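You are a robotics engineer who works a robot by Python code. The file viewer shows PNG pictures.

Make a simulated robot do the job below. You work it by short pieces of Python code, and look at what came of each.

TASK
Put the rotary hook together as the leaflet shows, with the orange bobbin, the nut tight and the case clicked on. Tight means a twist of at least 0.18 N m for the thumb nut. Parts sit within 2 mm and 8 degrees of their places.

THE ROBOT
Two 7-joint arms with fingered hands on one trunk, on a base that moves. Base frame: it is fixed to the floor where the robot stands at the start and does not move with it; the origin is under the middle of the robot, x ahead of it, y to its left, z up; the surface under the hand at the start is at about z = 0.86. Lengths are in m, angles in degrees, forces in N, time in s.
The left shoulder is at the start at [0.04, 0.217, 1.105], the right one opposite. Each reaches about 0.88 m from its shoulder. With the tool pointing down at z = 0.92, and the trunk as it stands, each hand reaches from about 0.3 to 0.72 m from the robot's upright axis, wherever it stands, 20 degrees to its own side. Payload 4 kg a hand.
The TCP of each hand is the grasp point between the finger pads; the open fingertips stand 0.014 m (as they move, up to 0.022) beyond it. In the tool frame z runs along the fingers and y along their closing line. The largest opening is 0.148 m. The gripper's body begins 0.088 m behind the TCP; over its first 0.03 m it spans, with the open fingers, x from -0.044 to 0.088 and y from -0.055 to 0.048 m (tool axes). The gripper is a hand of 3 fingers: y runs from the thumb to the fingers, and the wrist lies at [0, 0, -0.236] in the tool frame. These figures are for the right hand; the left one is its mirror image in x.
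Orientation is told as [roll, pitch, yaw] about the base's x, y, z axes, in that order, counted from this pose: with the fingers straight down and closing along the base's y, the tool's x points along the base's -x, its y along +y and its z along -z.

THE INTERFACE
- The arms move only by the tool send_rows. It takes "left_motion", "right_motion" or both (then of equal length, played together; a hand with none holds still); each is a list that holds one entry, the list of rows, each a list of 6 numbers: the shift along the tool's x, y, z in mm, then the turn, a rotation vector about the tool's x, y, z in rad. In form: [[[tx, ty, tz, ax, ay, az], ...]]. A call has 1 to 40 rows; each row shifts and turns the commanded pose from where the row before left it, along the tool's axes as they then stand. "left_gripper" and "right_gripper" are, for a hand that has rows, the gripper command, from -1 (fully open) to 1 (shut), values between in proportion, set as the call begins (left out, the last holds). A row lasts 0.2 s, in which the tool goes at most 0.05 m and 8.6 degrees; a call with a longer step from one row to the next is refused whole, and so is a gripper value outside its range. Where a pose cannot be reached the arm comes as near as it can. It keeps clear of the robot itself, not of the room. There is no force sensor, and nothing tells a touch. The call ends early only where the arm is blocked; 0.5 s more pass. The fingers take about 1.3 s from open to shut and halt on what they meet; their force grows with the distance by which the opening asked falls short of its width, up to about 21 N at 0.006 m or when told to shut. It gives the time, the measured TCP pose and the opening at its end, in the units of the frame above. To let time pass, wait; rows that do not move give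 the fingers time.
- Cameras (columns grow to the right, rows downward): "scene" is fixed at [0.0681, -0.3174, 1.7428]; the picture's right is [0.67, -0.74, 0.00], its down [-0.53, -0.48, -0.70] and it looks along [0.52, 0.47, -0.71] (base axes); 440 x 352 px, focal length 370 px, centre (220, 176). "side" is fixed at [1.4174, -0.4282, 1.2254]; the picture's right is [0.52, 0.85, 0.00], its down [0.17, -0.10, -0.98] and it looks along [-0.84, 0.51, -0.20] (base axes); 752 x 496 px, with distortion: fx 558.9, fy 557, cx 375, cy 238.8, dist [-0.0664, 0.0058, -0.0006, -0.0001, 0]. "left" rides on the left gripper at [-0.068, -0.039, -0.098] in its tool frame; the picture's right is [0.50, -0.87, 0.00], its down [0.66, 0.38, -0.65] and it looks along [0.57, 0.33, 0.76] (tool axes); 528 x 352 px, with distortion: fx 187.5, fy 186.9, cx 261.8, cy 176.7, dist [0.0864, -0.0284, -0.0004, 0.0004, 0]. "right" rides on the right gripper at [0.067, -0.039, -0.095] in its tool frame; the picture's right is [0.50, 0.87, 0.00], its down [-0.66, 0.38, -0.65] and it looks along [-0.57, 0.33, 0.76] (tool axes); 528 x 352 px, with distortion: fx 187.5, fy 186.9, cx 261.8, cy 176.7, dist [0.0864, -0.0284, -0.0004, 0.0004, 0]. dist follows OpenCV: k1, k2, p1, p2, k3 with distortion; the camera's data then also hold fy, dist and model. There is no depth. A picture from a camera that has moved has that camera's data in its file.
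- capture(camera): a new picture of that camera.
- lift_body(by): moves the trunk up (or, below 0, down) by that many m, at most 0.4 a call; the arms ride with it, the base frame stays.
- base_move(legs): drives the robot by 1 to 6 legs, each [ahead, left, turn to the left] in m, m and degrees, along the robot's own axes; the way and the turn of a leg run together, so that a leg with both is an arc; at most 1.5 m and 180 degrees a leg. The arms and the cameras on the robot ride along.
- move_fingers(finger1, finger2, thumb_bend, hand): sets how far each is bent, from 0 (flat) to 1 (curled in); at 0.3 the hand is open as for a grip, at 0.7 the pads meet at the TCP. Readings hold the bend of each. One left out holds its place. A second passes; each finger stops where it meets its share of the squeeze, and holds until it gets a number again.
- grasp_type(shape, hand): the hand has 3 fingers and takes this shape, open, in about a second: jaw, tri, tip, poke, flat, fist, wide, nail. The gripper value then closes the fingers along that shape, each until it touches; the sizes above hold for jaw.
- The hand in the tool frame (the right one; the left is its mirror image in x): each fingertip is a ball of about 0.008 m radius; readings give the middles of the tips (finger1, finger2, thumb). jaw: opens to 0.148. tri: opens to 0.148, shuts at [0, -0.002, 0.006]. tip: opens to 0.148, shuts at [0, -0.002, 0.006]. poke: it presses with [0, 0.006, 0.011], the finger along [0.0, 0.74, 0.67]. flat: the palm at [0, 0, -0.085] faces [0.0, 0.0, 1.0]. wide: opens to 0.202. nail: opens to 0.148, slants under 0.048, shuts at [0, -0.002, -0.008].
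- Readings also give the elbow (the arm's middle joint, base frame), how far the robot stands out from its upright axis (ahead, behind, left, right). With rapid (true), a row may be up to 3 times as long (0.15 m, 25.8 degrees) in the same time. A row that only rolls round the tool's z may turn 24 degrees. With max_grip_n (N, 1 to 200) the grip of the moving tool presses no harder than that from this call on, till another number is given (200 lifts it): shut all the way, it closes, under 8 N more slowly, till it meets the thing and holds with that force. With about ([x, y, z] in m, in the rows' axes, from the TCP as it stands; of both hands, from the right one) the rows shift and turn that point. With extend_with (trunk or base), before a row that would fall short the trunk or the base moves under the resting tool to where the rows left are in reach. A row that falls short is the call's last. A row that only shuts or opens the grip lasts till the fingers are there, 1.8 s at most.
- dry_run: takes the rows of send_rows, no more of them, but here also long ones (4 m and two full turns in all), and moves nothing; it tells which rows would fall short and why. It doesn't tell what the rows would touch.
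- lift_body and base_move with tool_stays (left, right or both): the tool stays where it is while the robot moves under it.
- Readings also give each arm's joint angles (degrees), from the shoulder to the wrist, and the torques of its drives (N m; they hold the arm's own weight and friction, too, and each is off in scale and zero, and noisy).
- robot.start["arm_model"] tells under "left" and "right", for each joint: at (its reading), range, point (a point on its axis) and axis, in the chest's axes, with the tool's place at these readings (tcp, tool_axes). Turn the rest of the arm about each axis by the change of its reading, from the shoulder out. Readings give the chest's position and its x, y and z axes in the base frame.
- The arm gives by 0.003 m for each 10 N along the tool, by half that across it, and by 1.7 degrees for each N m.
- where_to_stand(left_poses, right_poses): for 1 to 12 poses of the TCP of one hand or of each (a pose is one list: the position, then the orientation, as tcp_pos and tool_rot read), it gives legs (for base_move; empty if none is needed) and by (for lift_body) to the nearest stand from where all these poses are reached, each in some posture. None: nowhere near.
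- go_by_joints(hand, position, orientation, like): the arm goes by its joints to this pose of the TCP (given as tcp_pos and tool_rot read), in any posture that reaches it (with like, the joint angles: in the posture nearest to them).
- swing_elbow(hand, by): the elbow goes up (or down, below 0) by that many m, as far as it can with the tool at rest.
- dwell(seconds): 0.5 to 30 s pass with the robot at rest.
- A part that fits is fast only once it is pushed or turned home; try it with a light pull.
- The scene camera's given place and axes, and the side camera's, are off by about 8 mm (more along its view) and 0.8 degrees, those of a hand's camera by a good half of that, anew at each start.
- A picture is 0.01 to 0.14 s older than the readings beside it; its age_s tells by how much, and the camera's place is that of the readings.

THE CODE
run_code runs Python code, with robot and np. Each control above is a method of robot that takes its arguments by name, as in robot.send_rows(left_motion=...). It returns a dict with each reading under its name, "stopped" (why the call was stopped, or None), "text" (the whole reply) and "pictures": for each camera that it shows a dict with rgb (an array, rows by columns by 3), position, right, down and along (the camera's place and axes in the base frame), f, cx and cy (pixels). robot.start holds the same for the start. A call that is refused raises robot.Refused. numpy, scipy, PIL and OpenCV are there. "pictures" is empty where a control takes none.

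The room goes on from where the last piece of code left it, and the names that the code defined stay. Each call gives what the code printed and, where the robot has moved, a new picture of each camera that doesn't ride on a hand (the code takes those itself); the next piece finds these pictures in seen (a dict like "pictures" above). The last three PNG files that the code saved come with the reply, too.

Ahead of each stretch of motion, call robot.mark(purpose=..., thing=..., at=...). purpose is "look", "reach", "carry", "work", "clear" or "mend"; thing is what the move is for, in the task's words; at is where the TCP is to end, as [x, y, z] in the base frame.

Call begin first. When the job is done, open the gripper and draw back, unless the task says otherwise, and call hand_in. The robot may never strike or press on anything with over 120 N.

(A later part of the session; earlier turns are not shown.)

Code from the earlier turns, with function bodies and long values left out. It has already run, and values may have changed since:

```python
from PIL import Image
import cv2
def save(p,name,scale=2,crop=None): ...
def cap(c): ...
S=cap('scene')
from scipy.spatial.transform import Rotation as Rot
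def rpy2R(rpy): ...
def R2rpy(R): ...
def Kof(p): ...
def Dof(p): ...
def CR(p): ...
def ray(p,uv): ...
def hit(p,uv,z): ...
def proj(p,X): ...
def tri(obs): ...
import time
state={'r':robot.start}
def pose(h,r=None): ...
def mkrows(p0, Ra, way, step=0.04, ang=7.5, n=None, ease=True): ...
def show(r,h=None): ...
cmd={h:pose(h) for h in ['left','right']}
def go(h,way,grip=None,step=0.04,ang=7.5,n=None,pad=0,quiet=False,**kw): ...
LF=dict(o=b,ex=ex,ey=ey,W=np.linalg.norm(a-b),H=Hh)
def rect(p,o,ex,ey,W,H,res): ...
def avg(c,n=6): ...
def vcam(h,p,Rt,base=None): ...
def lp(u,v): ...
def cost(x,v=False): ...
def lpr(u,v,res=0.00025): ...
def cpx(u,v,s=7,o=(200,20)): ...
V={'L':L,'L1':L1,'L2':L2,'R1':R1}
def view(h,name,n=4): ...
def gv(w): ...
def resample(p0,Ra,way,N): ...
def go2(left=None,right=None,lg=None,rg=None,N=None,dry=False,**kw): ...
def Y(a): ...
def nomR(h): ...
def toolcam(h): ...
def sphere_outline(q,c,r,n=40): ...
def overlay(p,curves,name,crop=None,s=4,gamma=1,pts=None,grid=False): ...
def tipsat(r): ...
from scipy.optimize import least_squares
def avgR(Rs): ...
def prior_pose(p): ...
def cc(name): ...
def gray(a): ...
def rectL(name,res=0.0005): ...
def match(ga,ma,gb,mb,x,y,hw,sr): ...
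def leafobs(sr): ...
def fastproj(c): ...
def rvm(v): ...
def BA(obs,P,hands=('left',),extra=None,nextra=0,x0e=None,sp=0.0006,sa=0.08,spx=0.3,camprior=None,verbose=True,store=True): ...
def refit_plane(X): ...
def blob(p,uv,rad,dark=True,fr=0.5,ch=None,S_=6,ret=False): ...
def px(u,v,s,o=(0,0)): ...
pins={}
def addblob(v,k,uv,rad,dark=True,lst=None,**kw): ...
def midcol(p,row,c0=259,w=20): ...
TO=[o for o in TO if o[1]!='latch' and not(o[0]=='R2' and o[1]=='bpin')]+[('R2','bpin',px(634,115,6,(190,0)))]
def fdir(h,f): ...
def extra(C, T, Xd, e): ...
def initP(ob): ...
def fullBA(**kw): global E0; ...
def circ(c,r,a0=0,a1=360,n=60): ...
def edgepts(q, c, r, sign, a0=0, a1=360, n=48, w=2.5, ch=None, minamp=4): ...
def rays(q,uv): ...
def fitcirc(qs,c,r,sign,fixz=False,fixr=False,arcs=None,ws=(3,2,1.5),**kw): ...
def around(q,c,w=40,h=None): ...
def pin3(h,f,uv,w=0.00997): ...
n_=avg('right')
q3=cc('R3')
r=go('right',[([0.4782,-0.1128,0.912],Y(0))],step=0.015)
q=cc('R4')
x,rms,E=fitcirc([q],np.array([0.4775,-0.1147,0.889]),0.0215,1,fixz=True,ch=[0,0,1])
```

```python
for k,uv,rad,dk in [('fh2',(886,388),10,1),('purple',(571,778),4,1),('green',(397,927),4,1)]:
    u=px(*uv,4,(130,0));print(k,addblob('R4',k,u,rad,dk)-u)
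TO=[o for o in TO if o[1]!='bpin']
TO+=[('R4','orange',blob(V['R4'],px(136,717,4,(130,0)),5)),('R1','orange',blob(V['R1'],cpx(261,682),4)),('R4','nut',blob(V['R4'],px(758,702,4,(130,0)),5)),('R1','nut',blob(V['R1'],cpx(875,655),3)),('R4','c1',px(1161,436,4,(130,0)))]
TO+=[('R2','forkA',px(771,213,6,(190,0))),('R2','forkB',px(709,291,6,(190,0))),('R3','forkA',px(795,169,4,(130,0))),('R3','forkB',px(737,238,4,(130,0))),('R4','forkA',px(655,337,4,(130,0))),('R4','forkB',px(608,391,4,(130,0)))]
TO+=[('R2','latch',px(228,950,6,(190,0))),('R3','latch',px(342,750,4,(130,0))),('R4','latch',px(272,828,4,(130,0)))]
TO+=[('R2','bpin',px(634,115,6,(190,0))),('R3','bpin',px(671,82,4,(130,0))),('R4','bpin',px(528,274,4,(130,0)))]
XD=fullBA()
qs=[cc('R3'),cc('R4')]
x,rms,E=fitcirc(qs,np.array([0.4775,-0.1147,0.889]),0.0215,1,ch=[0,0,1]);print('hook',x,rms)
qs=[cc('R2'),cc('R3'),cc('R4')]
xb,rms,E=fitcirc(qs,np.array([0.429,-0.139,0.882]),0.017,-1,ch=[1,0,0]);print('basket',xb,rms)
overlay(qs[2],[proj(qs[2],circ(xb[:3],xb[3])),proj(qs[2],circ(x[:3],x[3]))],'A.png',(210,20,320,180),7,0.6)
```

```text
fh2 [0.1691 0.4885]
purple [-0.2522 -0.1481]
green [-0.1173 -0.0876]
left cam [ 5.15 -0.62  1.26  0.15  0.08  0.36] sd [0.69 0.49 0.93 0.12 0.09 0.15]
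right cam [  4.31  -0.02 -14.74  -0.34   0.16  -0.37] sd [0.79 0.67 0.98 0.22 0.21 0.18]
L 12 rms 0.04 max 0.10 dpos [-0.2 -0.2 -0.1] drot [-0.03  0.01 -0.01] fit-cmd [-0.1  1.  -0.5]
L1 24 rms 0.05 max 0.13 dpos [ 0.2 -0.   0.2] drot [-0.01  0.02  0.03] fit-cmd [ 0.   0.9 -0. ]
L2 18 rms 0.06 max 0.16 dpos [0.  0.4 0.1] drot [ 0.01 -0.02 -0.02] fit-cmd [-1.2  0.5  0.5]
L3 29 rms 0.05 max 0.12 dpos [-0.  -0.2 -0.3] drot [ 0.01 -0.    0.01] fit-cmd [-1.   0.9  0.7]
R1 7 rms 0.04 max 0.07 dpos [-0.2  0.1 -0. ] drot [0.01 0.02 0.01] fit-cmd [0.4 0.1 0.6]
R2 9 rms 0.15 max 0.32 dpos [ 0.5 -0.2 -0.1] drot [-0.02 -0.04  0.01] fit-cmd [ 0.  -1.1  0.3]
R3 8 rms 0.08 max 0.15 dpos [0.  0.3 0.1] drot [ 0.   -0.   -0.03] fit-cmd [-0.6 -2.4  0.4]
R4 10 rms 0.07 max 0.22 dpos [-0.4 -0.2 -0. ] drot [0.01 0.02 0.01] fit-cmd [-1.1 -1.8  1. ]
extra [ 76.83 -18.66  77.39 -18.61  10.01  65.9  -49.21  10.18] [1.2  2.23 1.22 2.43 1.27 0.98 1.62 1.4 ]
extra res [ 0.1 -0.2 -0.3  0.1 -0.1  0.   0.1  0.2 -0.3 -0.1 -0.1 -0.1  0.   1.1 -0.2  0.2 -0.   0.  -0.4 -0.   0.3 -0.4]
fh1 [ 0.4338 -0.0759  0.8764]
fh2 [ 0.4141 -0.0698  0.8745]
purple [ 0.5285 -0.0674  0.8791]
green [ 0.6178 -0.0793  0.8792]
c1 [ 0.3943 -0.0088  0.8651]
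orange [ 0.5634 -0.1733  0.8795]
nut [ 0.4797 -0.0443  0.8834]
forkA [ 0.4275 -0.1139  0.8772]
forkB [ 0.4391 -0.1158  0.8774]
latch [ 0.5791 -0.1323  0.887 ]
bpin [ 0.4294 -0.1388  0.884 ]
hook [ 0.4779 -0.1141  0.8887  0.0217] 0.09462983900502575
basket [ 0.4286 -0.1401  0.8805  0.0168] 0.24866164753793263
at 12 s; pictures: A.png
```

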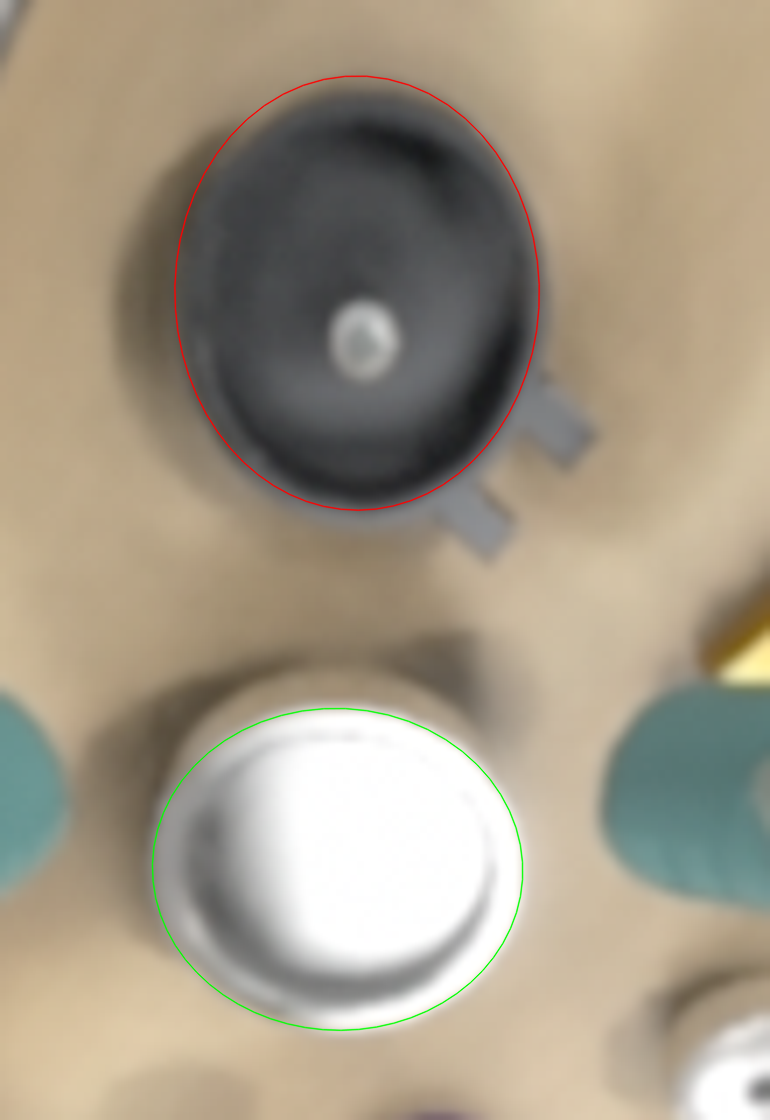

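```python
r=go('right',[([0.4788,-0.1124,0.8888],Y(0))],step=0.012)
view('right','R5')
r=go('right',[cmd['right']],grip=1,max_grip_n=10)
print(r['right_fingertips'],r['right_bend']);print(r['text'])
view('right','R6')
Image.fromarray(np.hstack([overlay(V[n],[],None,(170,80,350,240),4) for n in ('R5','R6')])).save('A.png')
save(avg('side'),'D.png',8,(210,270,340,380))
```

```text
right [0.4801, -0.1139, 0.8886] [-0.1, 0.2, 0.0] w 0.0613 j [89.7, 30.0, -85.5, 104.4, -127.8, 115.7, 126.0] el [0.374, -0.3691, 1.1036]
t 12.8 stopped None base [0.001, -0.0034, 0.1] chest [0.0056, 0.0007, 1.1044]
R5 cam in tool [ 0.0699 -0.0391 -0.0959] tcp-cmd [ 0.0013 -0.0015 -0.0002]
right [0.4801, -0.1139, 0.8889] [0.0, 0.1, 0.0] w 0.0365 j [89.7, 30.0, -85.5, 104.4, -127.8, 115.6, 126.0] el [0.374, -0.3691, 1.1036]
t 14.1 stopped None base [0.001, -0.0034, 0.1] chest [0.0055, 0.0008, 1.1044]
[[0.0239, 0.0145, 0.0063], [-0.0243, 0.0141, 0.0063], [-0.0001, -0.024, 0.006]] [0.59, 0.6, 0.61]
time: 14.1
left_tcp_pos: [0.4287, 0.2449, 1.1918]
left_tool_rot: [-0.1, 0.3, 89.8]
left_grip_width: 0.1478
left_shape: jaw
left_bend: [0.3, 0.3, 0.3]
left_fingertips: [[-0.0713, 0.0409, 0.0066], [0.0709, 0.0405, 0.0056], [-0.0009, -0.0819, 0.0063]]
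left_joint angles: [132.4, 41.2, -93.3, 89.8, -117.9, 149.3, -6.5]
left_joint torques: [19.9, -5.68, 4.48, -3.82, -0.02, -0.03, -0.02]
left_elbow: [0.2591, 0.436, 1.3027]
right_tcp_pos: [0.4801, -0.1139, 0.8889]
right_tool_rot: [0.0, 0.1, 0.0]
right_grip_width: 0.0365
right_shape: jaw
right_bend: [0.59, 0.6, 0.61]
right_fingertips: [[0.0239, 0.0145, 0.0063], [-0.0243, 0.0141, 0.0063], [-0.0001, -0.024, 0.006]]
right_joint angles: [89.7, 30.0, -85.5, 104.4, -127.8, 115.6, 126.0]
right_joint torques: [15.99, 0.4, 5.42, -0.16, -0.01, 0.28, 0.08]
right_elbow: [0.374, -0.3691, 1.1036]
right joints allow a turn about the tool's z of: [70.0, -310.0]
trunk travel left (down, up): [-0.275, 0.231]
robot x, y, heading: [0.001, -0.0034, 0.1]
stands out: [0.542, 0.276, 0.505, 0.435]
chest position: [0.0055, 0.0008, 1.1044]
chest axes: [[1.0, 0.0, -0.0045], [0.0, 1.0, -0.0005], [0.0045, 0.0005, 1.0]]
R6 cam in tool [ 0.0699 -0.0389 -0.0959] tcp-cmd [ 0.0013 -0.0015  0.0001]
at 14 s; pictures: scene, side, A.png, D.png
```

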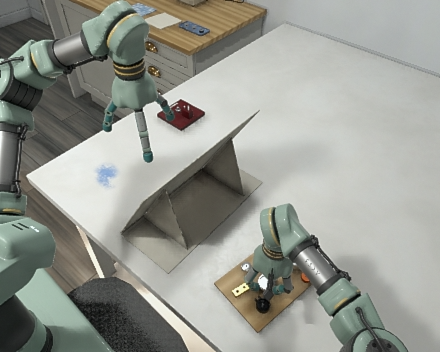

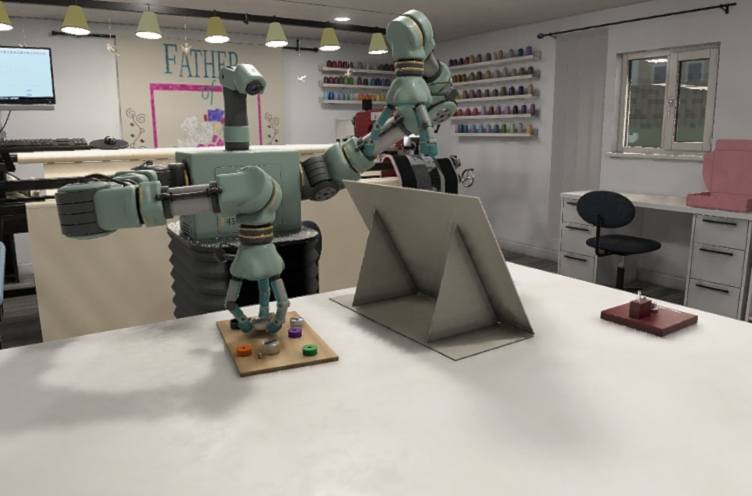

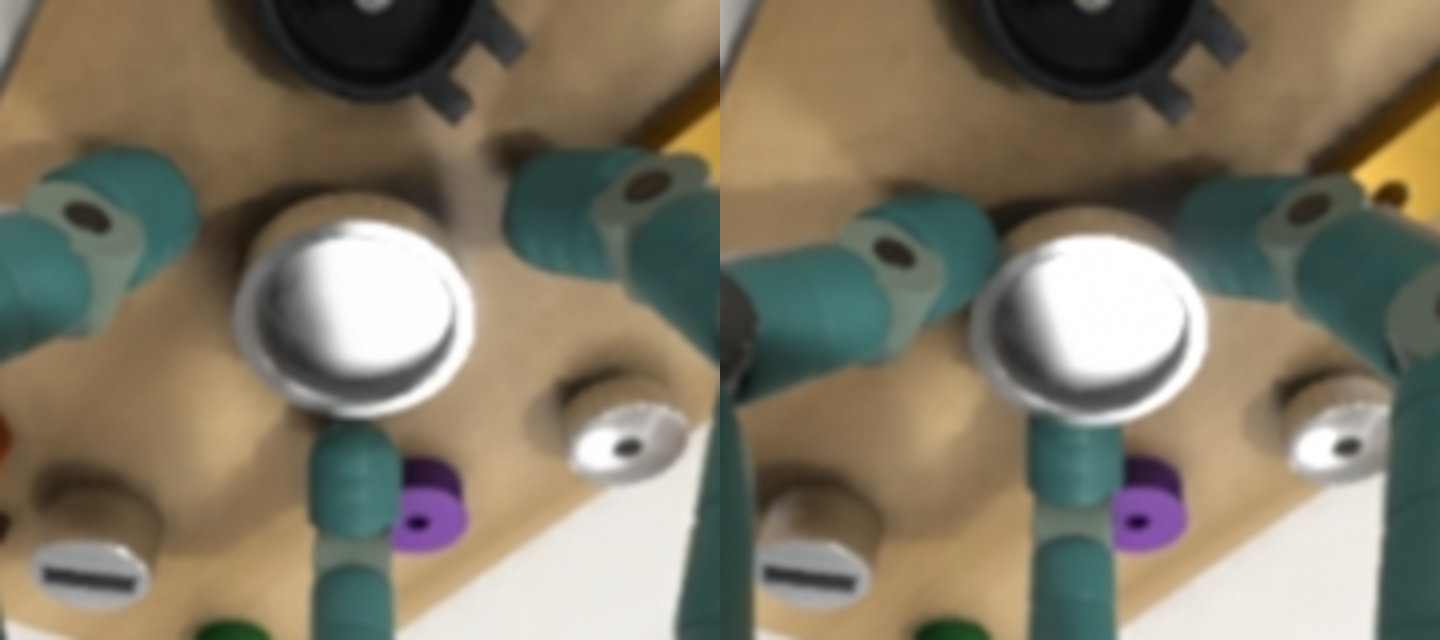

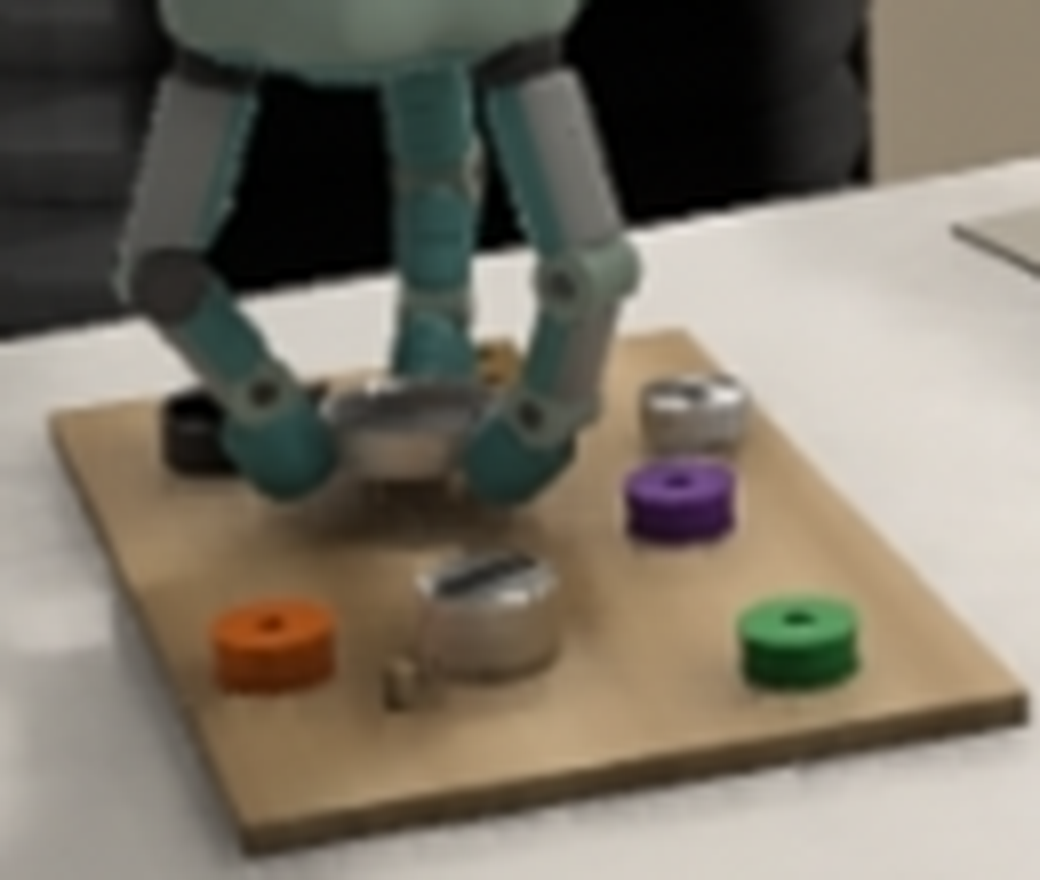

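```python
print('blue thing',[hit(cc('L3'),(270,290),z) for z in (0,0.45,0.8)])
robot.mark(purpose='carry',thing='hook',at=[0.43,-0.24,1.19])
r=go('right',[([0.4788,-0.1124,0.91],Y(0)),([0.475,-0.12,0.96],Y(0)),([0.43,-0.24,1.19],Y(10))],step=0.035)
print(r['right_fingertips'])
view('right','R7')
def tv(name):
    q=toolcam(V[name]['hand']);q['rgb']=V[name]['rgb'];return q
def fit3(q,c,r,sign,arcs=None,fixr=True,ws=(4,2.5,1.5),**kw):
    # tilted circle in the tool frame
    x=np.r_[c,0,0,r].astype(float)
    for w in ws:
        M=rvm([x[3],x[4],0]);qq=dict(q,position=M.T@(q['position']-x[:3]),right=M.T@q['right'],down=M.T@q['down'],along=M.T@q['along'])
        E=np.vstack([edgepts(qq,np.zeros(3),x[5],sign,a0,a1,max(6,int((a1-a0)/5)),w,**kw) for a0,a1 in (arcs or [(0,355)])]);d=rays(q,E);o=q['position']
        def f(y):
            n=rvm([y[3],y[4],0])[:,2];Pp=o+d*(((y[:3]-o)@n)/(d@n))[:,None]
            return np.r_[(np.linalg.norm(Pp-y[:3],axis=1)-y[5])/np.linalg.norm(o-y[:3])*187,(y[5]-r)*1e5,y[3]/.2,y[4]/.2]
        s=least_squares(f,x,loss='soft_l1',f_scale=0.2,x_scale=1e-3);x=s.x
    cur=proj(q,x[:3]+circ(np.zeros(3),x[5])@rvm([x[3],x[4],0]).T)
    return x[:3]*1e3,np.degrees(x[3:5]),np.sqrt(np.median(s.fun**2)),cur
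ims=[]
for n in ('R5','R6','R7'):
    o=fit3(tv(n),np.array([0,0.002,0]),0.0215,1 if n!='R7' else 0,ch=[0,0,1]);print(n,o[:3]);ims.append(overlay(V[n],[o[3]],None,(215,115,305,200),6))
Image.fromarray(np.hstack(ims)).save('A.png');save(V['R7'],'B.png',2)
```

```text
blue thing [array([-1.36  , -3.1062,  0.    ]), array([-0.7207, -1.9122,  0.45  ]), array([-0.2236, -0.9836,  0.8   ])]
right [0.4287, -0.2392, 1.1893] [-0.1, 0.0, 9.9] w 0.0361 j [134.4, 40.2, -97.0, 89.7, -113.1, 144.8, 76.5] el [0.2574, -0.4287, 1.3112]
t 17.6 stopped None base [0.001, -0.0034, 0.1] chest [0.0042, 0.0007, 1.104]
[[0.0253, 0.0142, 0.0056], [-0.0234, 0.0139, 0.0058], [-0.0001, -0.024, 0.006]]
R7 cam in tool [ 0.0664 -0.0402 -0.0979] tcp-cmd [-0.0013  0.0008 -0.0007]
R5 (array([ 1.1963, -0.114 , -0.6391]), array([-0.755 , -0.2302]), np.float64(0.10408718441438904))
R6 (array([ 0.1178,  3.5822, -0.4939]), array([ 0.8216, -0.4083]), np.float64(0.09414183043669026))
R7 (array([-1.6495,  4.0784,  3.2839]), array([5.4471, 1.0568]), np.float64(0.16888791330929523))
at 18 s; pictures: scene, side, A.png, B.png
```

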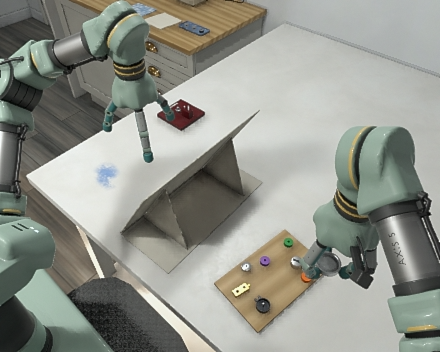

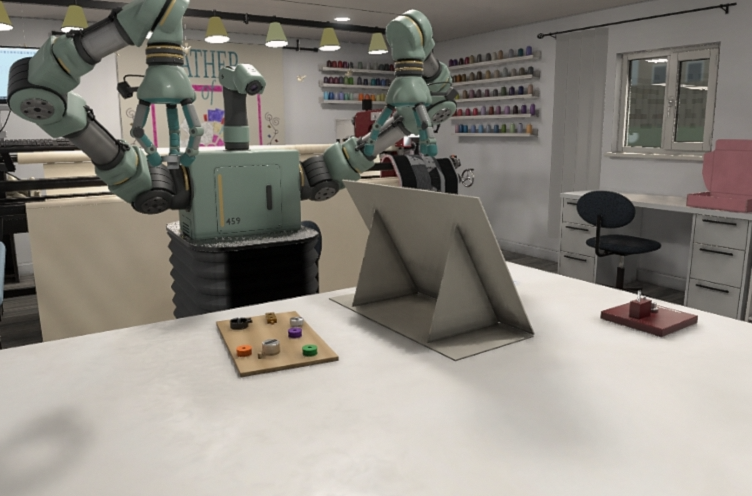

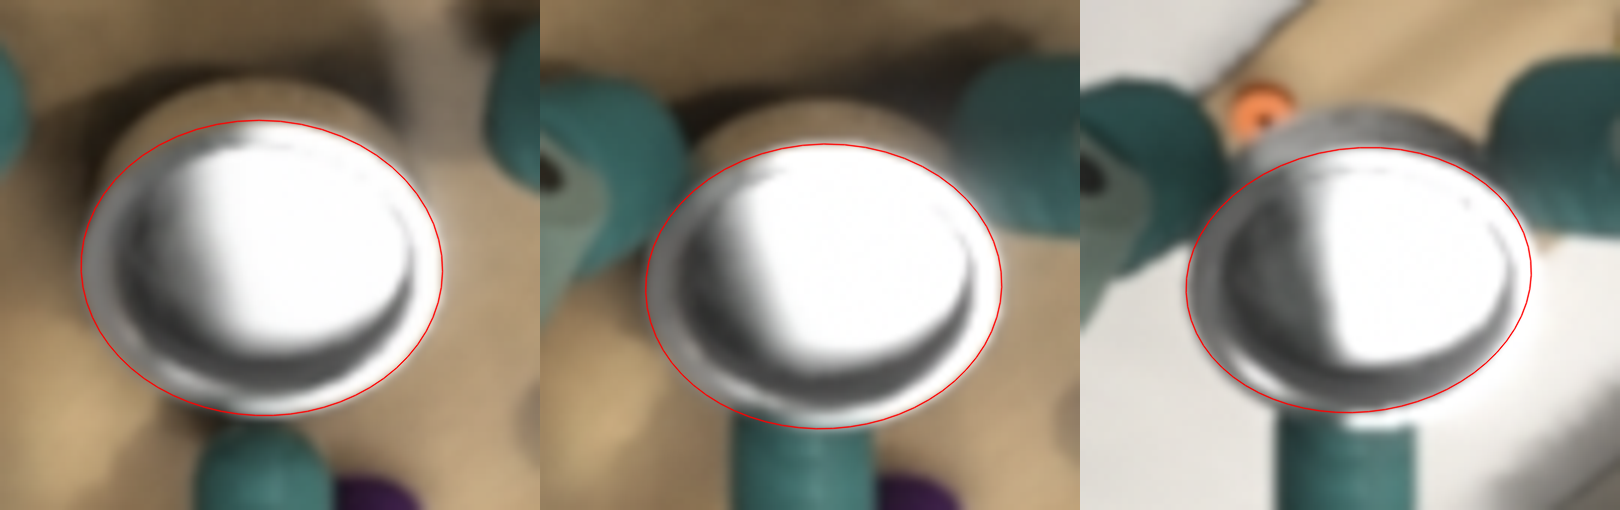

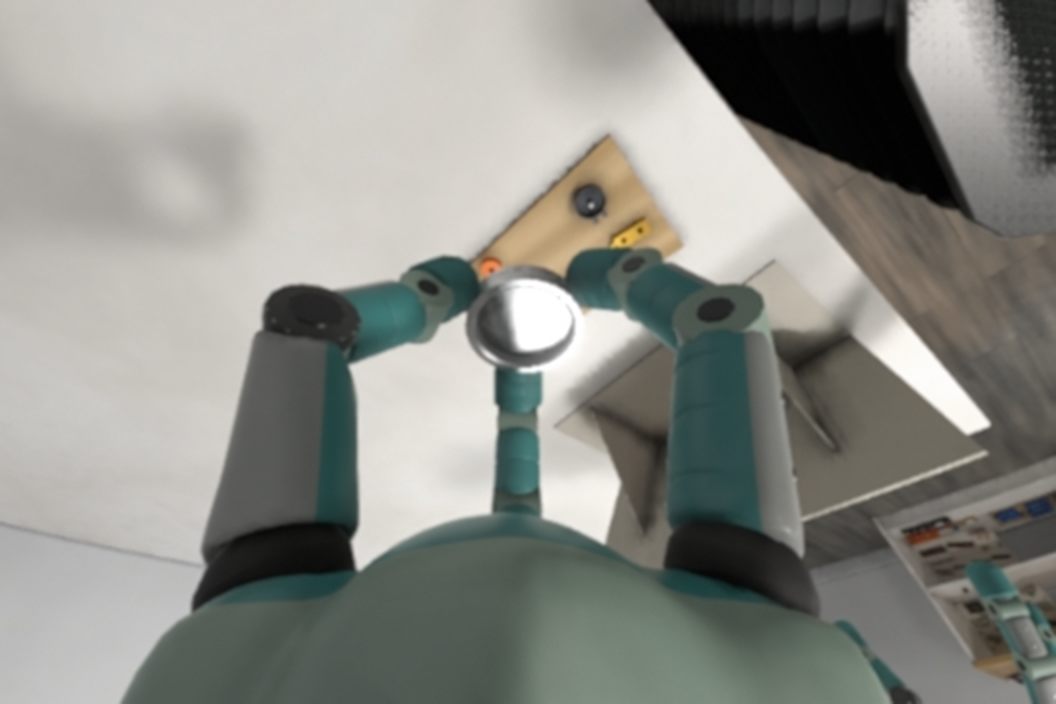

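```python
save(V['L3'],'A.png',7,(200,180,340,320));Dn=avg('side');save(Dn,'B.png',4,(0,120,200,380))
print([ray(Dn,uv) for uv in [(3,260),(3,330),(35,205),(35,340),(330,290)]])
def floorview(q,z,name,x0=-1.5,x1=1.5,y0=-1.5,y1=2.0,res=0.004):
    xs=np.arange(x1,x0,-res);ys=np.arange(y1,y0,-res);X=np.stack([xs[:,None]+0*ys,ys+0*xs[:,None],np.full((len(xs),len(ys)),z)],-1)
    c=(X-np.array(q['position']))@CR(q);ok=(c[...,2]>0)&(np.hypot(c[...,0],c[...,1])/c[...,2]<1.8)
    uv=proj(q,X.reshape(-1,3)).reshape(len(xs),len(ys),2).astype(np.float32);uv[~ok]=-5
    im=cv2.remap(np.asarray(q['rgb']),uv[...,0],uv[...,1],cv2.INTER_LINEAR)
    for x in np.arange(x0,x1+.01,.5):cv2.line(im,(0,int((x1-x)/res)),(im.shape[1],int((x1-x)/res)),(255,0,0) if abs(x)<.01 else (0,255,255),1)
    for y in np.arange(y0,y1+.01,.5):cv2.line(im,(int((y1-y)/res),0),(int((y1-y)/res),im.shape[0]),(255,0,0) if abs(y)<.01 else (0,255,255),1)
    return im
Image.fromarray(np.vstack([np.hstack([floorview(cc('L'),0,None),floorview(cc('L3'),0,None)]),np.hstack([floorview(cc('R7'),0,None),floorview(S,0,None)])])).save('C.png')
```

```text
[array([-0.9789, -0.066 , -0.1932]), array([-0.9523, -0.0771, -0.2953]), array([-0.9933, -0.0141, -0.1143]), array([-0.9476, -0.0362, -0.3175]), array([-0.8578,  0.4286, -0.2838])]
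code23:7: RuntimeWarning: overflow encountered in cast
  uv=proj(q,X.reshape(-1,3)).reshape(len(xs),len(ys),2).astype(np.float32);uv[~ok]=-5
at 18 s; pictures: A.png, B.png, C.png
```

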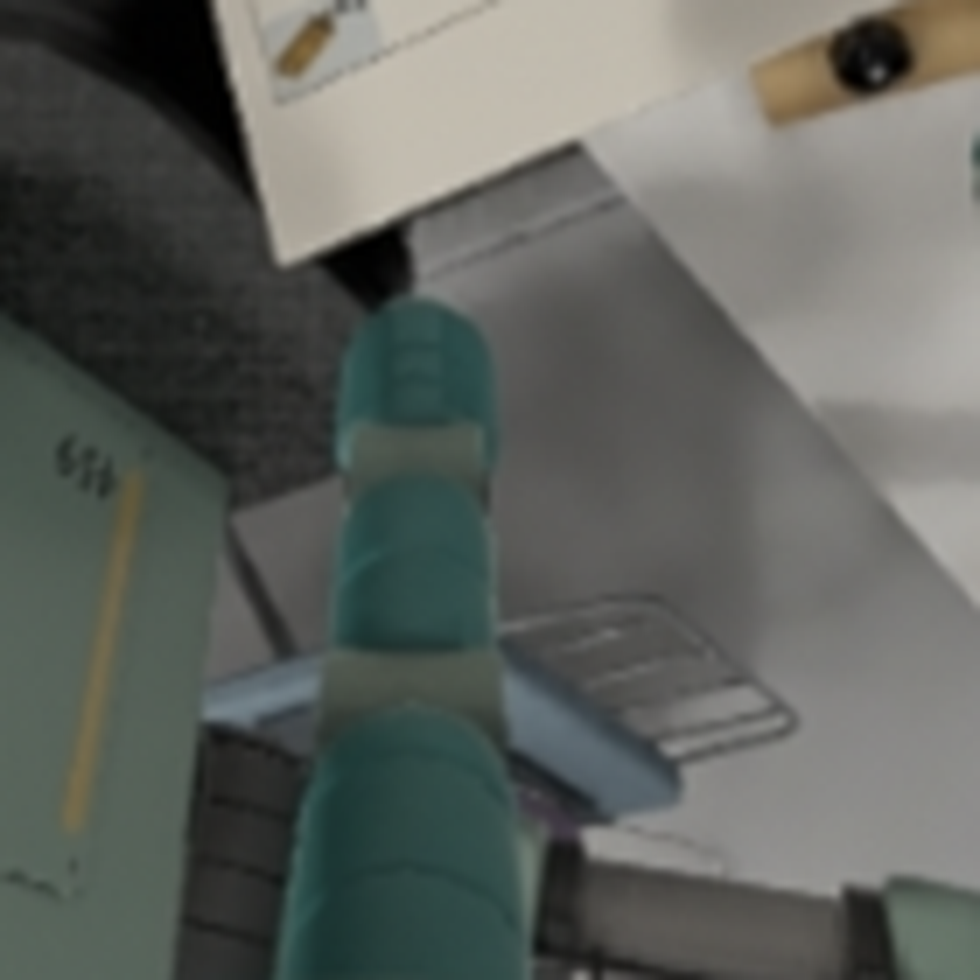

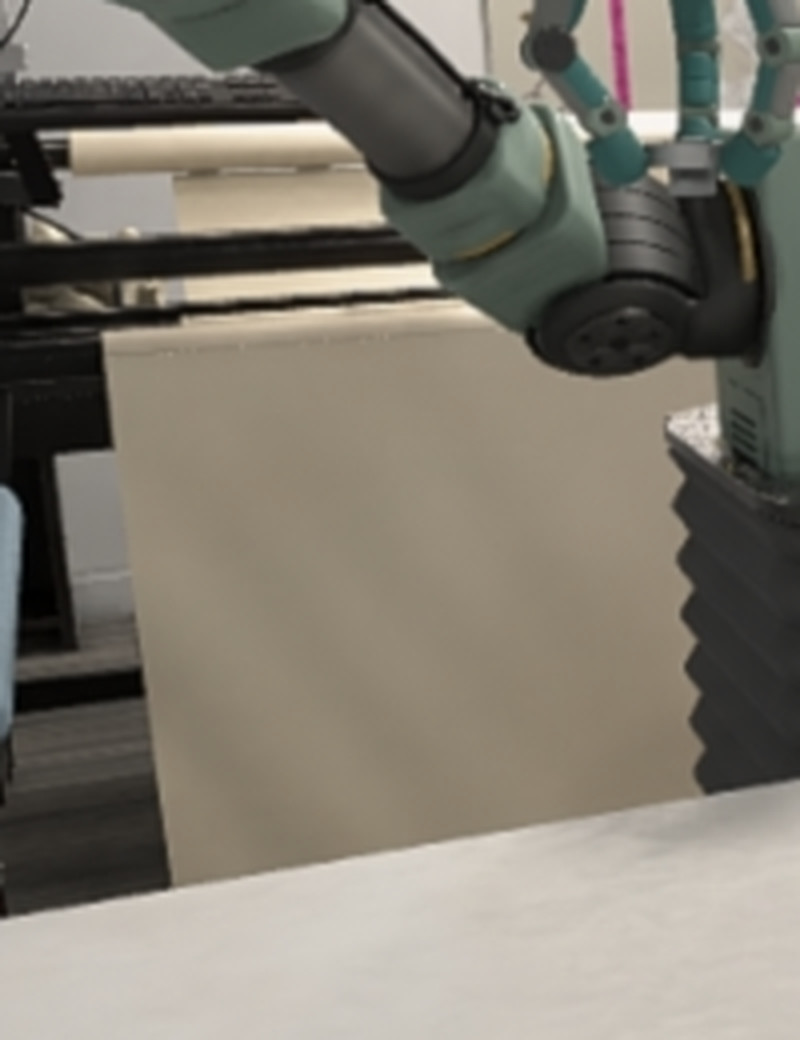

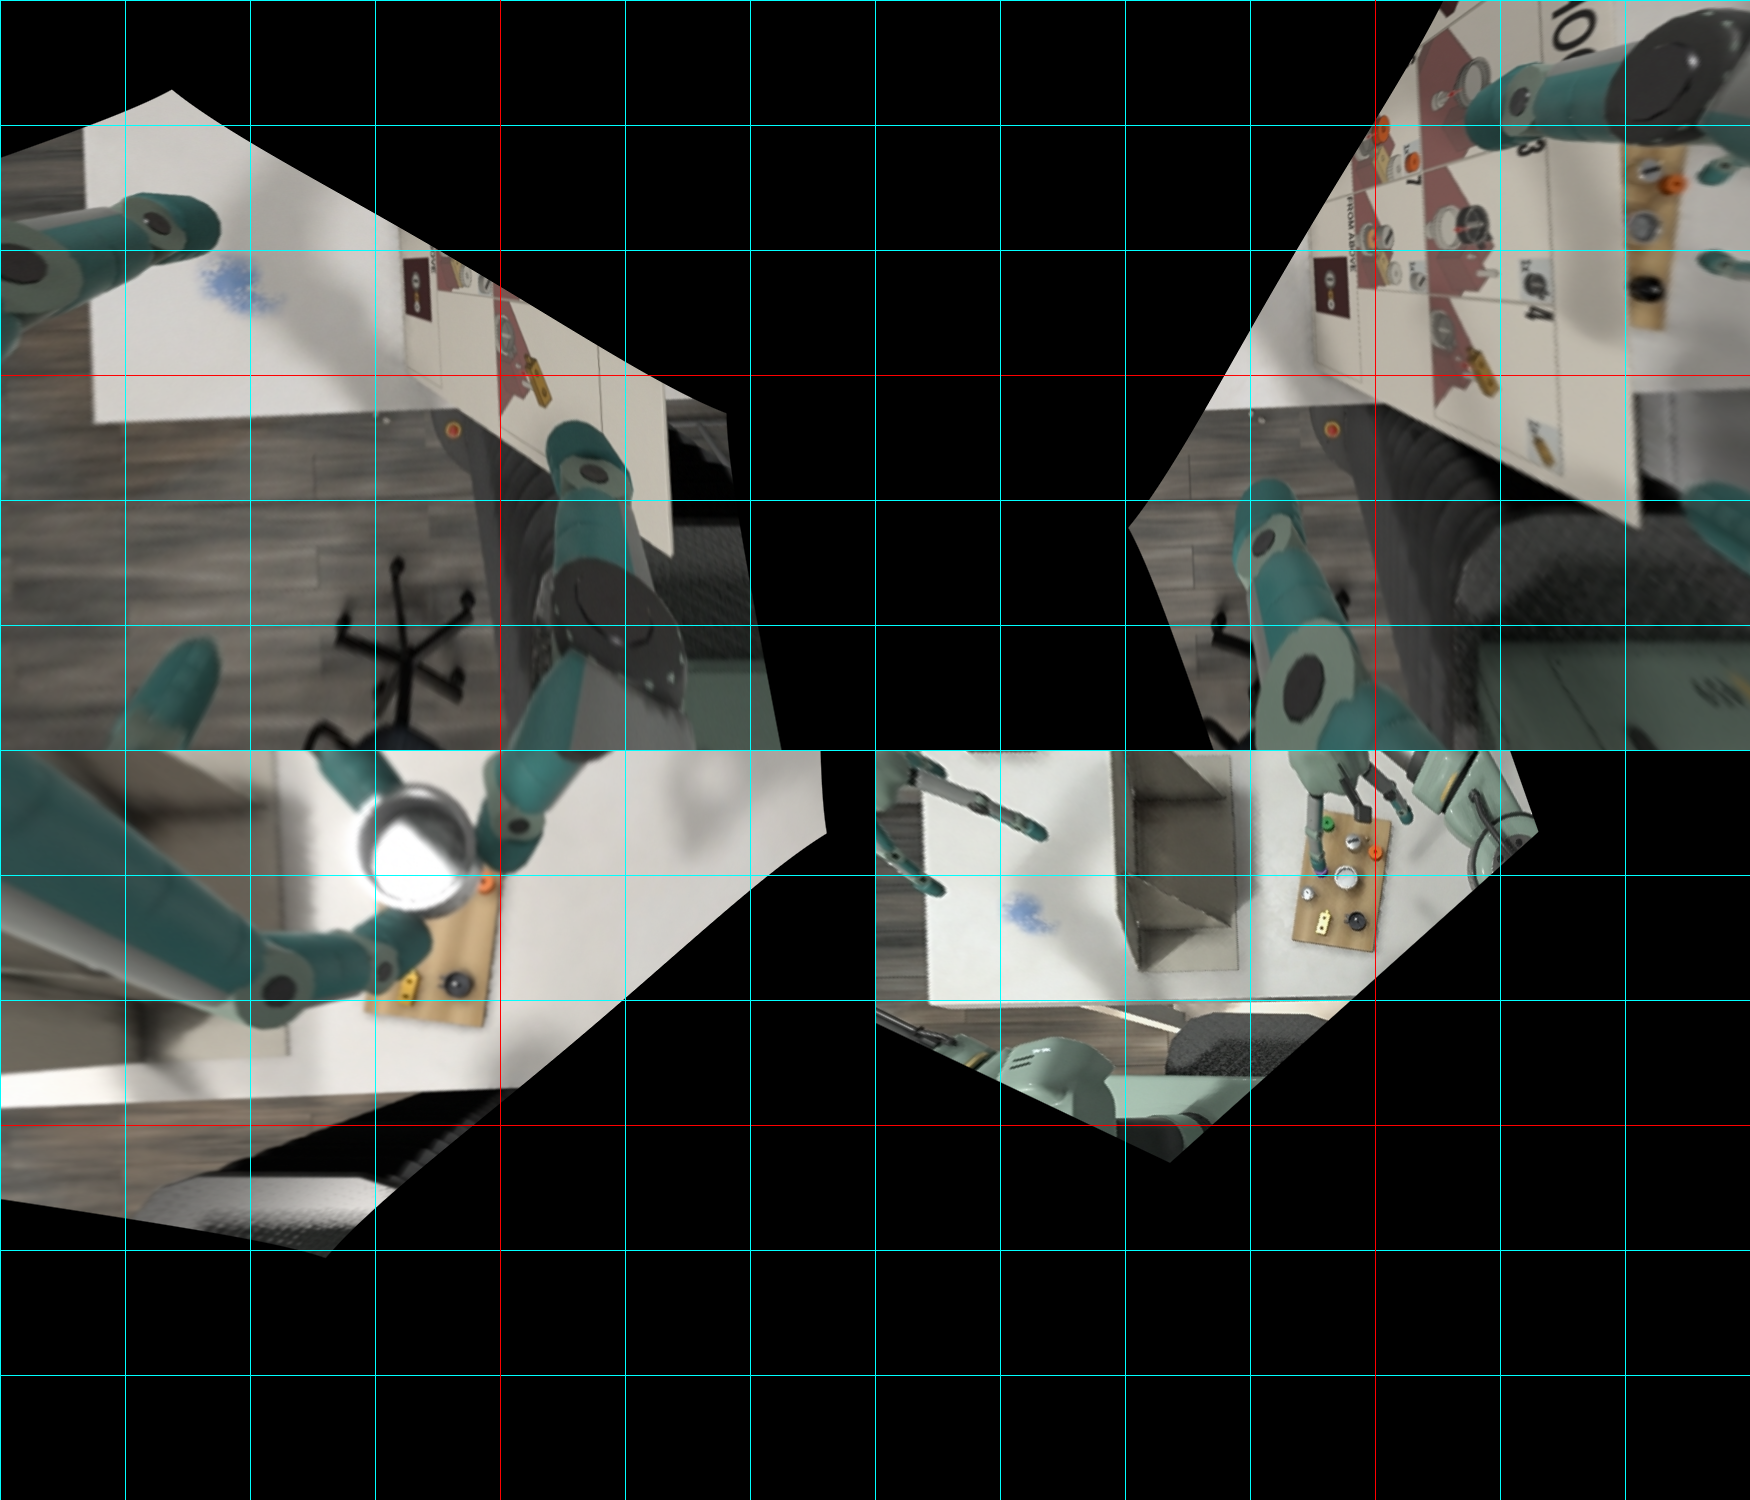

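```python
corner=LF['o']+LF['ex']*LF['W']+LF['ey']*0.297;print(corner)
def Rz(a):return Rot.from_euler('z',a,degrees=True).as_matrix()
def drive(legs,**kw):
    r=robot.base_move(legs=legs,**kw);state['r']=r
    for h in cmd:cmd[h]=pose(h)
    show(r)
    if r['stopped']:print(r['text'])
    return r
robot.mark(purpose='reach',thing='basket',at=[0.429,-0.139,0.885])
r=drive([[-0.16,-0.25,0]])
fk=(XD['forkA']+XD['forkB'])/2-XD['bpin'];print(np.degrees(np.arctan2(fk[1],fk[0])),XD['forkB']-XD['forkA'])
view('left','L4');save(V['L4'],'L.png',2)
print(r['text'])
```

```text
[0.3322 0.1406 1.119 ]
left [0.2682, -0.0047, 1.1917] [-0.2, 0.2, 89.8] w 0.1478 j [132.4, 41.1, -93.4, 89.7, -117.9, 149.3, -6.6] el [0.099, 0.1843, 1.3033]
right [0.2703, -0.4901, 1.1912] [0.0, -0.1, 9.9] w 0.0373 j [134.4, 40.3, -97.0, 89.7, -113.1, 144.8, 76.5] el [0.0966, -0.6789, 1.3148]
t 20.1 stopped None base [-0.1582, -0.2456, -0.1] chest [-0.1551, -0.249, 1.1047]
80.60530962929609 [ 0.0116 -0.002   0.0002]
L4 cam in tool [-0.0695 -0.0403 -0.099 ] tcp-cmd [0. 0. 0.]
time: 20.1
left_tcp_pos: [0.2682, -0.0047, 1.1917]
left_tool_rot: [-0.2, 0.2, 89.8]
left_grip_width: 0.1478
left_shape: jaw
left_bend: [0.3, 0.3, 0.3]
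left_fingertips: [[-0.0713, 0.0409, 0.0066], [0.0709, 0.0405, 0.0056], [-0.0009, -0.0819, 0.0063]]
left_joint angles: [132.4, 41.1, -93.4, 89.7, -117.9, 149.3, -6.6]
left_joint torques: [19.08, -5.75, 4.23, -4.3, -0.15, -0.16, -0.08]
left_elbow: [0.099, 0.1843, 1.3033]
right_tcp_pos: [0.2703, -0.4901, 1.1912]
right_tool_rot: [0.0, -0.1, 9.9]
right_grip_width: 0.0373
right_shape: jaw
right_bend: [0.59, 0.6, 0.61]
right_fingertips: [[0.0242, 0.0147, 0.0054], [-0.0237, 0.0134, 0.0053], [-0.0001, -0.024, 0.006]]
right_joint angles: [134.4, 40.3, -97.0, 89.7, -113.1, 144.8, 76.5]
right_joint torques: [12.65, -5.26, 3.32, -3.22, -0.16, 0.19, -0.03]
right_elbow: [0.0966, -0.6789, 1.3148]
trunk travel left (down, up): [-0.275, 0.23]
robot x, y, heading: [-0.1582, -0.2456, -0.1]
stands out: [0.519, 0.276, 0.503, 0.503]
chest position: [-0.1551, -0.249, 1.1047]
chest axes: [[1.0, 0.0, -0.0033], [0.0, 1.0, 0.0009], [0.0033, -0.0009, 1.0]]
at 20 s; pictures: scene, side, L.png
```

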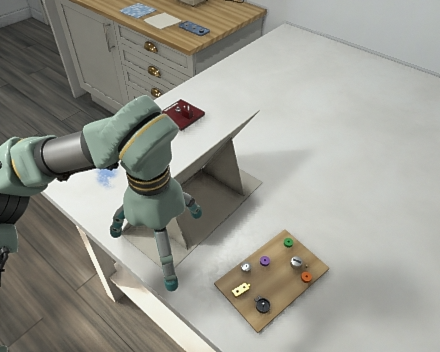

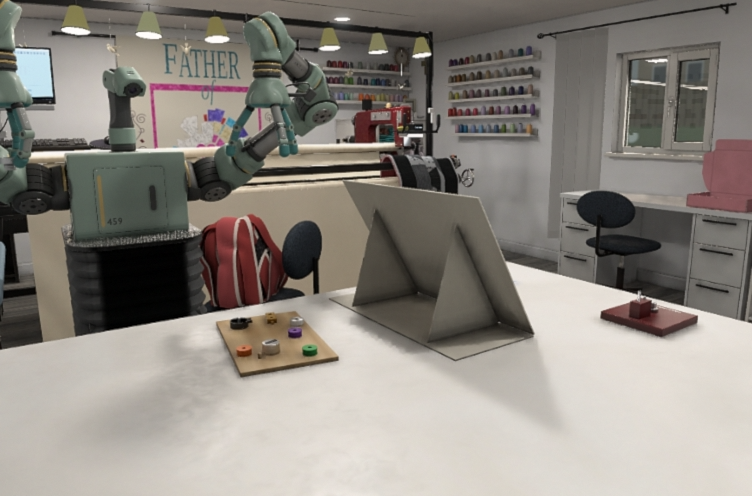

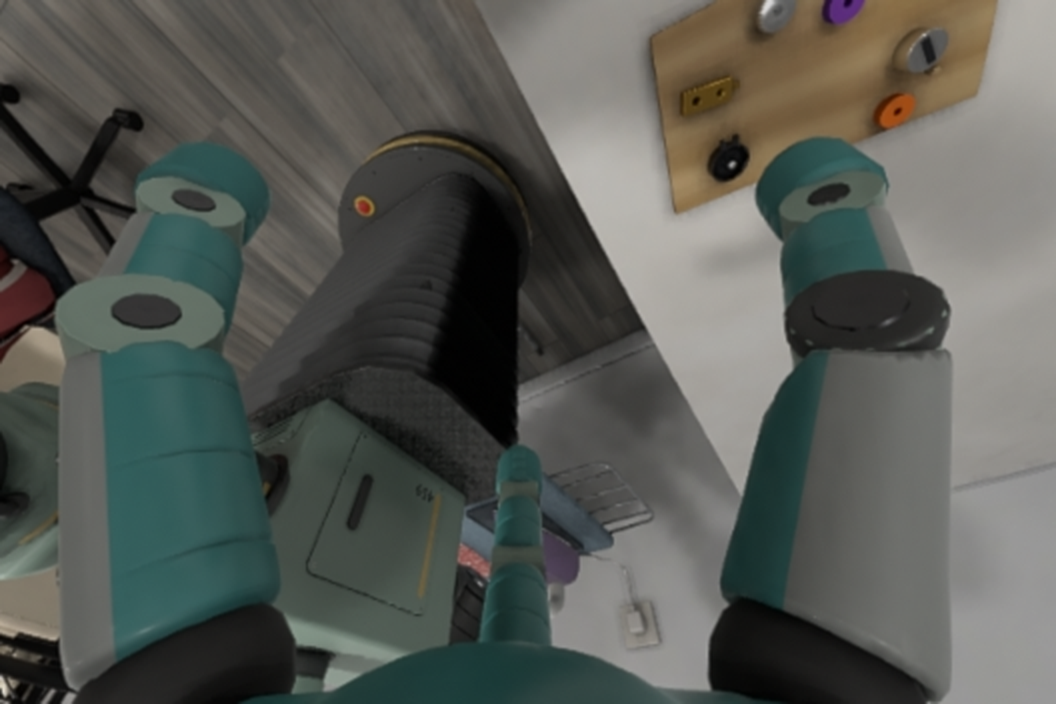

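```python
mv=dict(left=[([0.38,-0.11,1.09],Y(103)),([0.429,-0.139,0.975],Y(110.5))])
go2(**mv,dry=True)
r=go2(**mv,lg=gv(0.056))
print(np.linalg.norm(np.array(r['left_elbow'])-corner),r['left_fingertips'])
view('left','L5');q=cc('L5')
overlay(q,[proj(q,XD[k]) for k in XD if not k.startswith('lf')],'A.png',(100,0,430,260),4,0.8)
```

```text
8 every row is in reach
left fingertips at the last pose, as now bent (base frame): [[0.367, -0.085, 0.969], [0.417, -0.218, 0.969], [0.507, -0.108, 0.969]]
left [0.4304, -0.1374, 0.9746] [0.1, -0.1, 110.3] w 0.0554 j [100.4, 19.1, -88.3, 69.8, -124.4, 121.4, 29.8] el [0.2292, 0.0604, 1.1732]
right [0.2716, -0.4893, 1.1901] [0.0, 0.0, 9.9] w 0.0373 j [134.5, 40.4, -96.9, 89.9, -113.0, 144.9, 76.6] el [0.0963, -0.6802, 1.3127]
t 23.0 stopped None base [-0.1582, -0.2454, -0.1] chest [-0.1546, -0.2503, 1.1046]
0.1413696034043573 [[-0.0307, 0.0176, 0.0054], [0.0313, 0.0172, 0.0062], [-0.0001, -0.0352, 0.006]]
L5 cam in tool [-0.0703 -0.04   -0.0973] tcp-cmd [ 0.0014  0.0016 -0.0004]
at 23 s; pictures: scene, side, A.png
```

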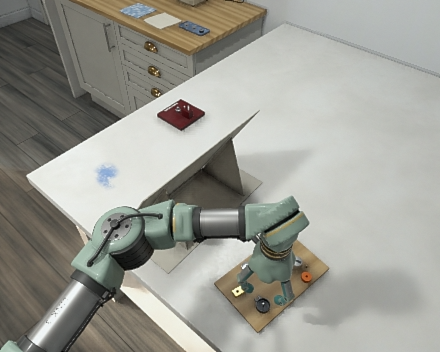

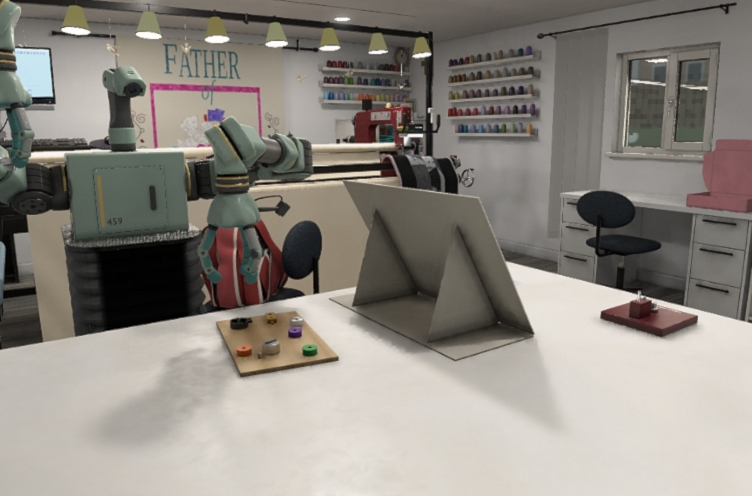

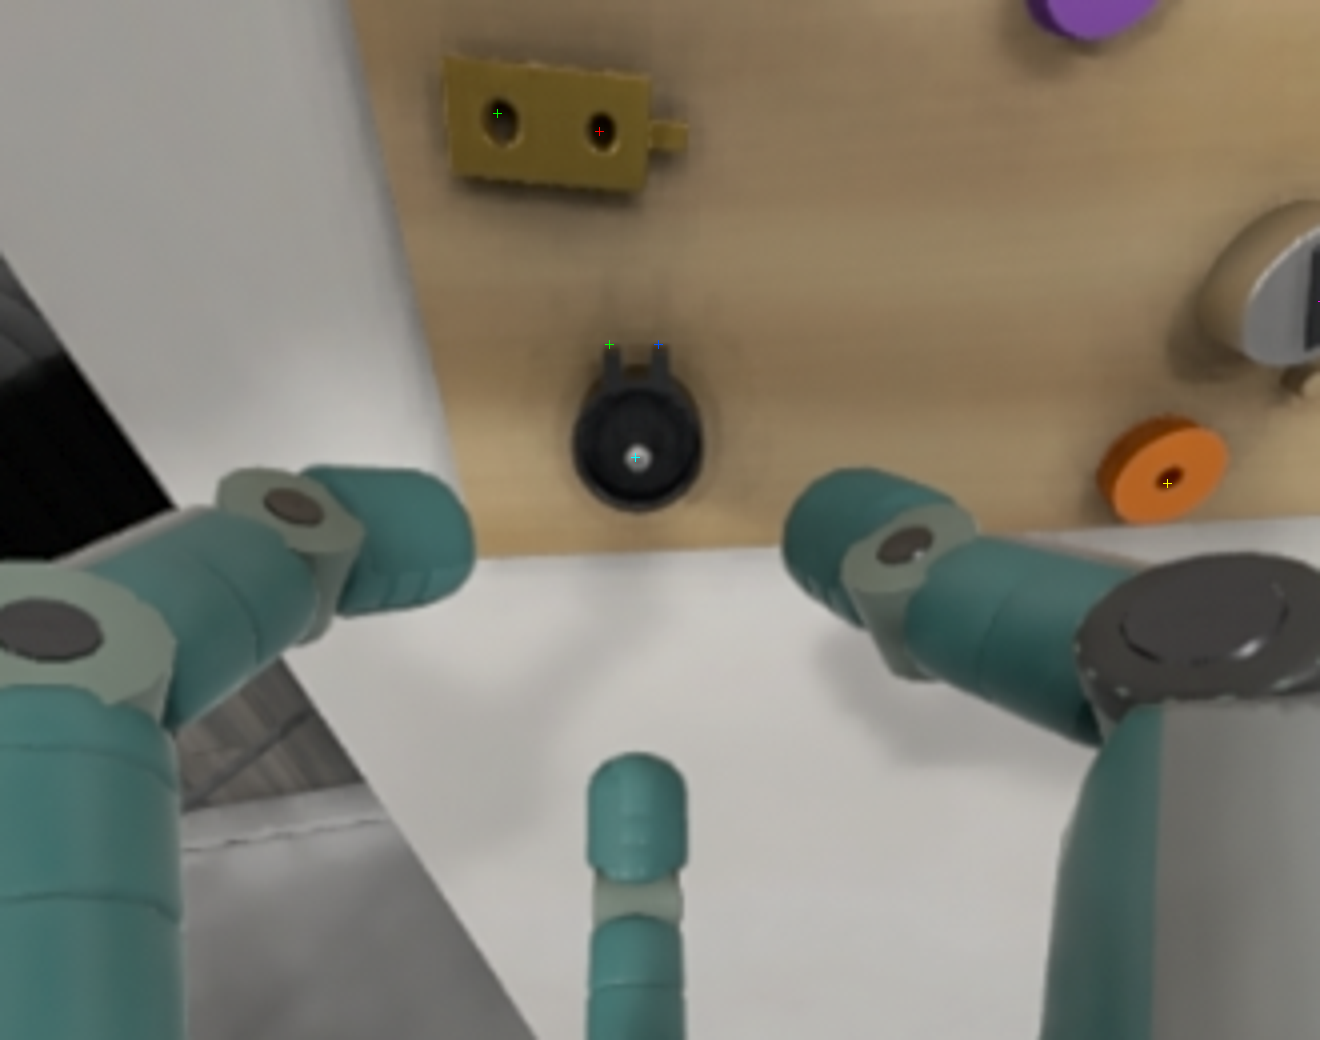

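```python
for k,uv in [('fh1',(602,133)),('fh2',(502,123)),('forkA',(612,347)),('forkB',(661,348)),('bpin',(638,459)),('orange',(1170,478))]:
    TO.append(('L5',k,px(*uv,4,(100,0))))
for k,uv,rad,dk in [('orange',(897,111),4,1),('bpin',(730,162),4,0),('purple',(847,3),3,1)][:2]:
    u=px(*uv,2);print(k,addblob('L4',k,u,rad,dk)-u)
TO.append(('L4','c1',px(651,39,2)))
off=prior_pose(V['L5'])[0]-cmd['left'][0];print(off)
r=go('left',[(np.array([0.4294,-0.1388,0.912])-off,Y(110.5))],step=0.025)
print(np.linalg.norm(np.array(r['left_elbow'])-corner))
view('left','L6');q=cc('L6')
overlay(q,[proj(q,XD[k]) for k in XD if not k.startswith('lf')],'A.png',(150,0,380,200),6,0.7)
```

```text
orange [0.139  0.0158]
bpin [0.8378 1.0707]
[ 0.0015  0.0029 -0.0007]
left [0.4293, -0.1402, 0.9113] [0.1, -0.1, 110.3] w 0.0554 j [92.0, 19.8, -85.5, 72.9, -129.3, 117.4, 33.9] el [0.2357, 0.0635, 1.1229]
t 24.2 stopped None base [-0.1581, -0.2454, -0.1] chest [-0.1541, -0.2492, 1.1097]
0.1235901287394218
L6 cam in tool [-0.0704 -0.0404 -0.0986] tcp-cmd [ 0.0014  0.0015 -0.0014]
at 24 s; pictures: scene, side, A.png
```

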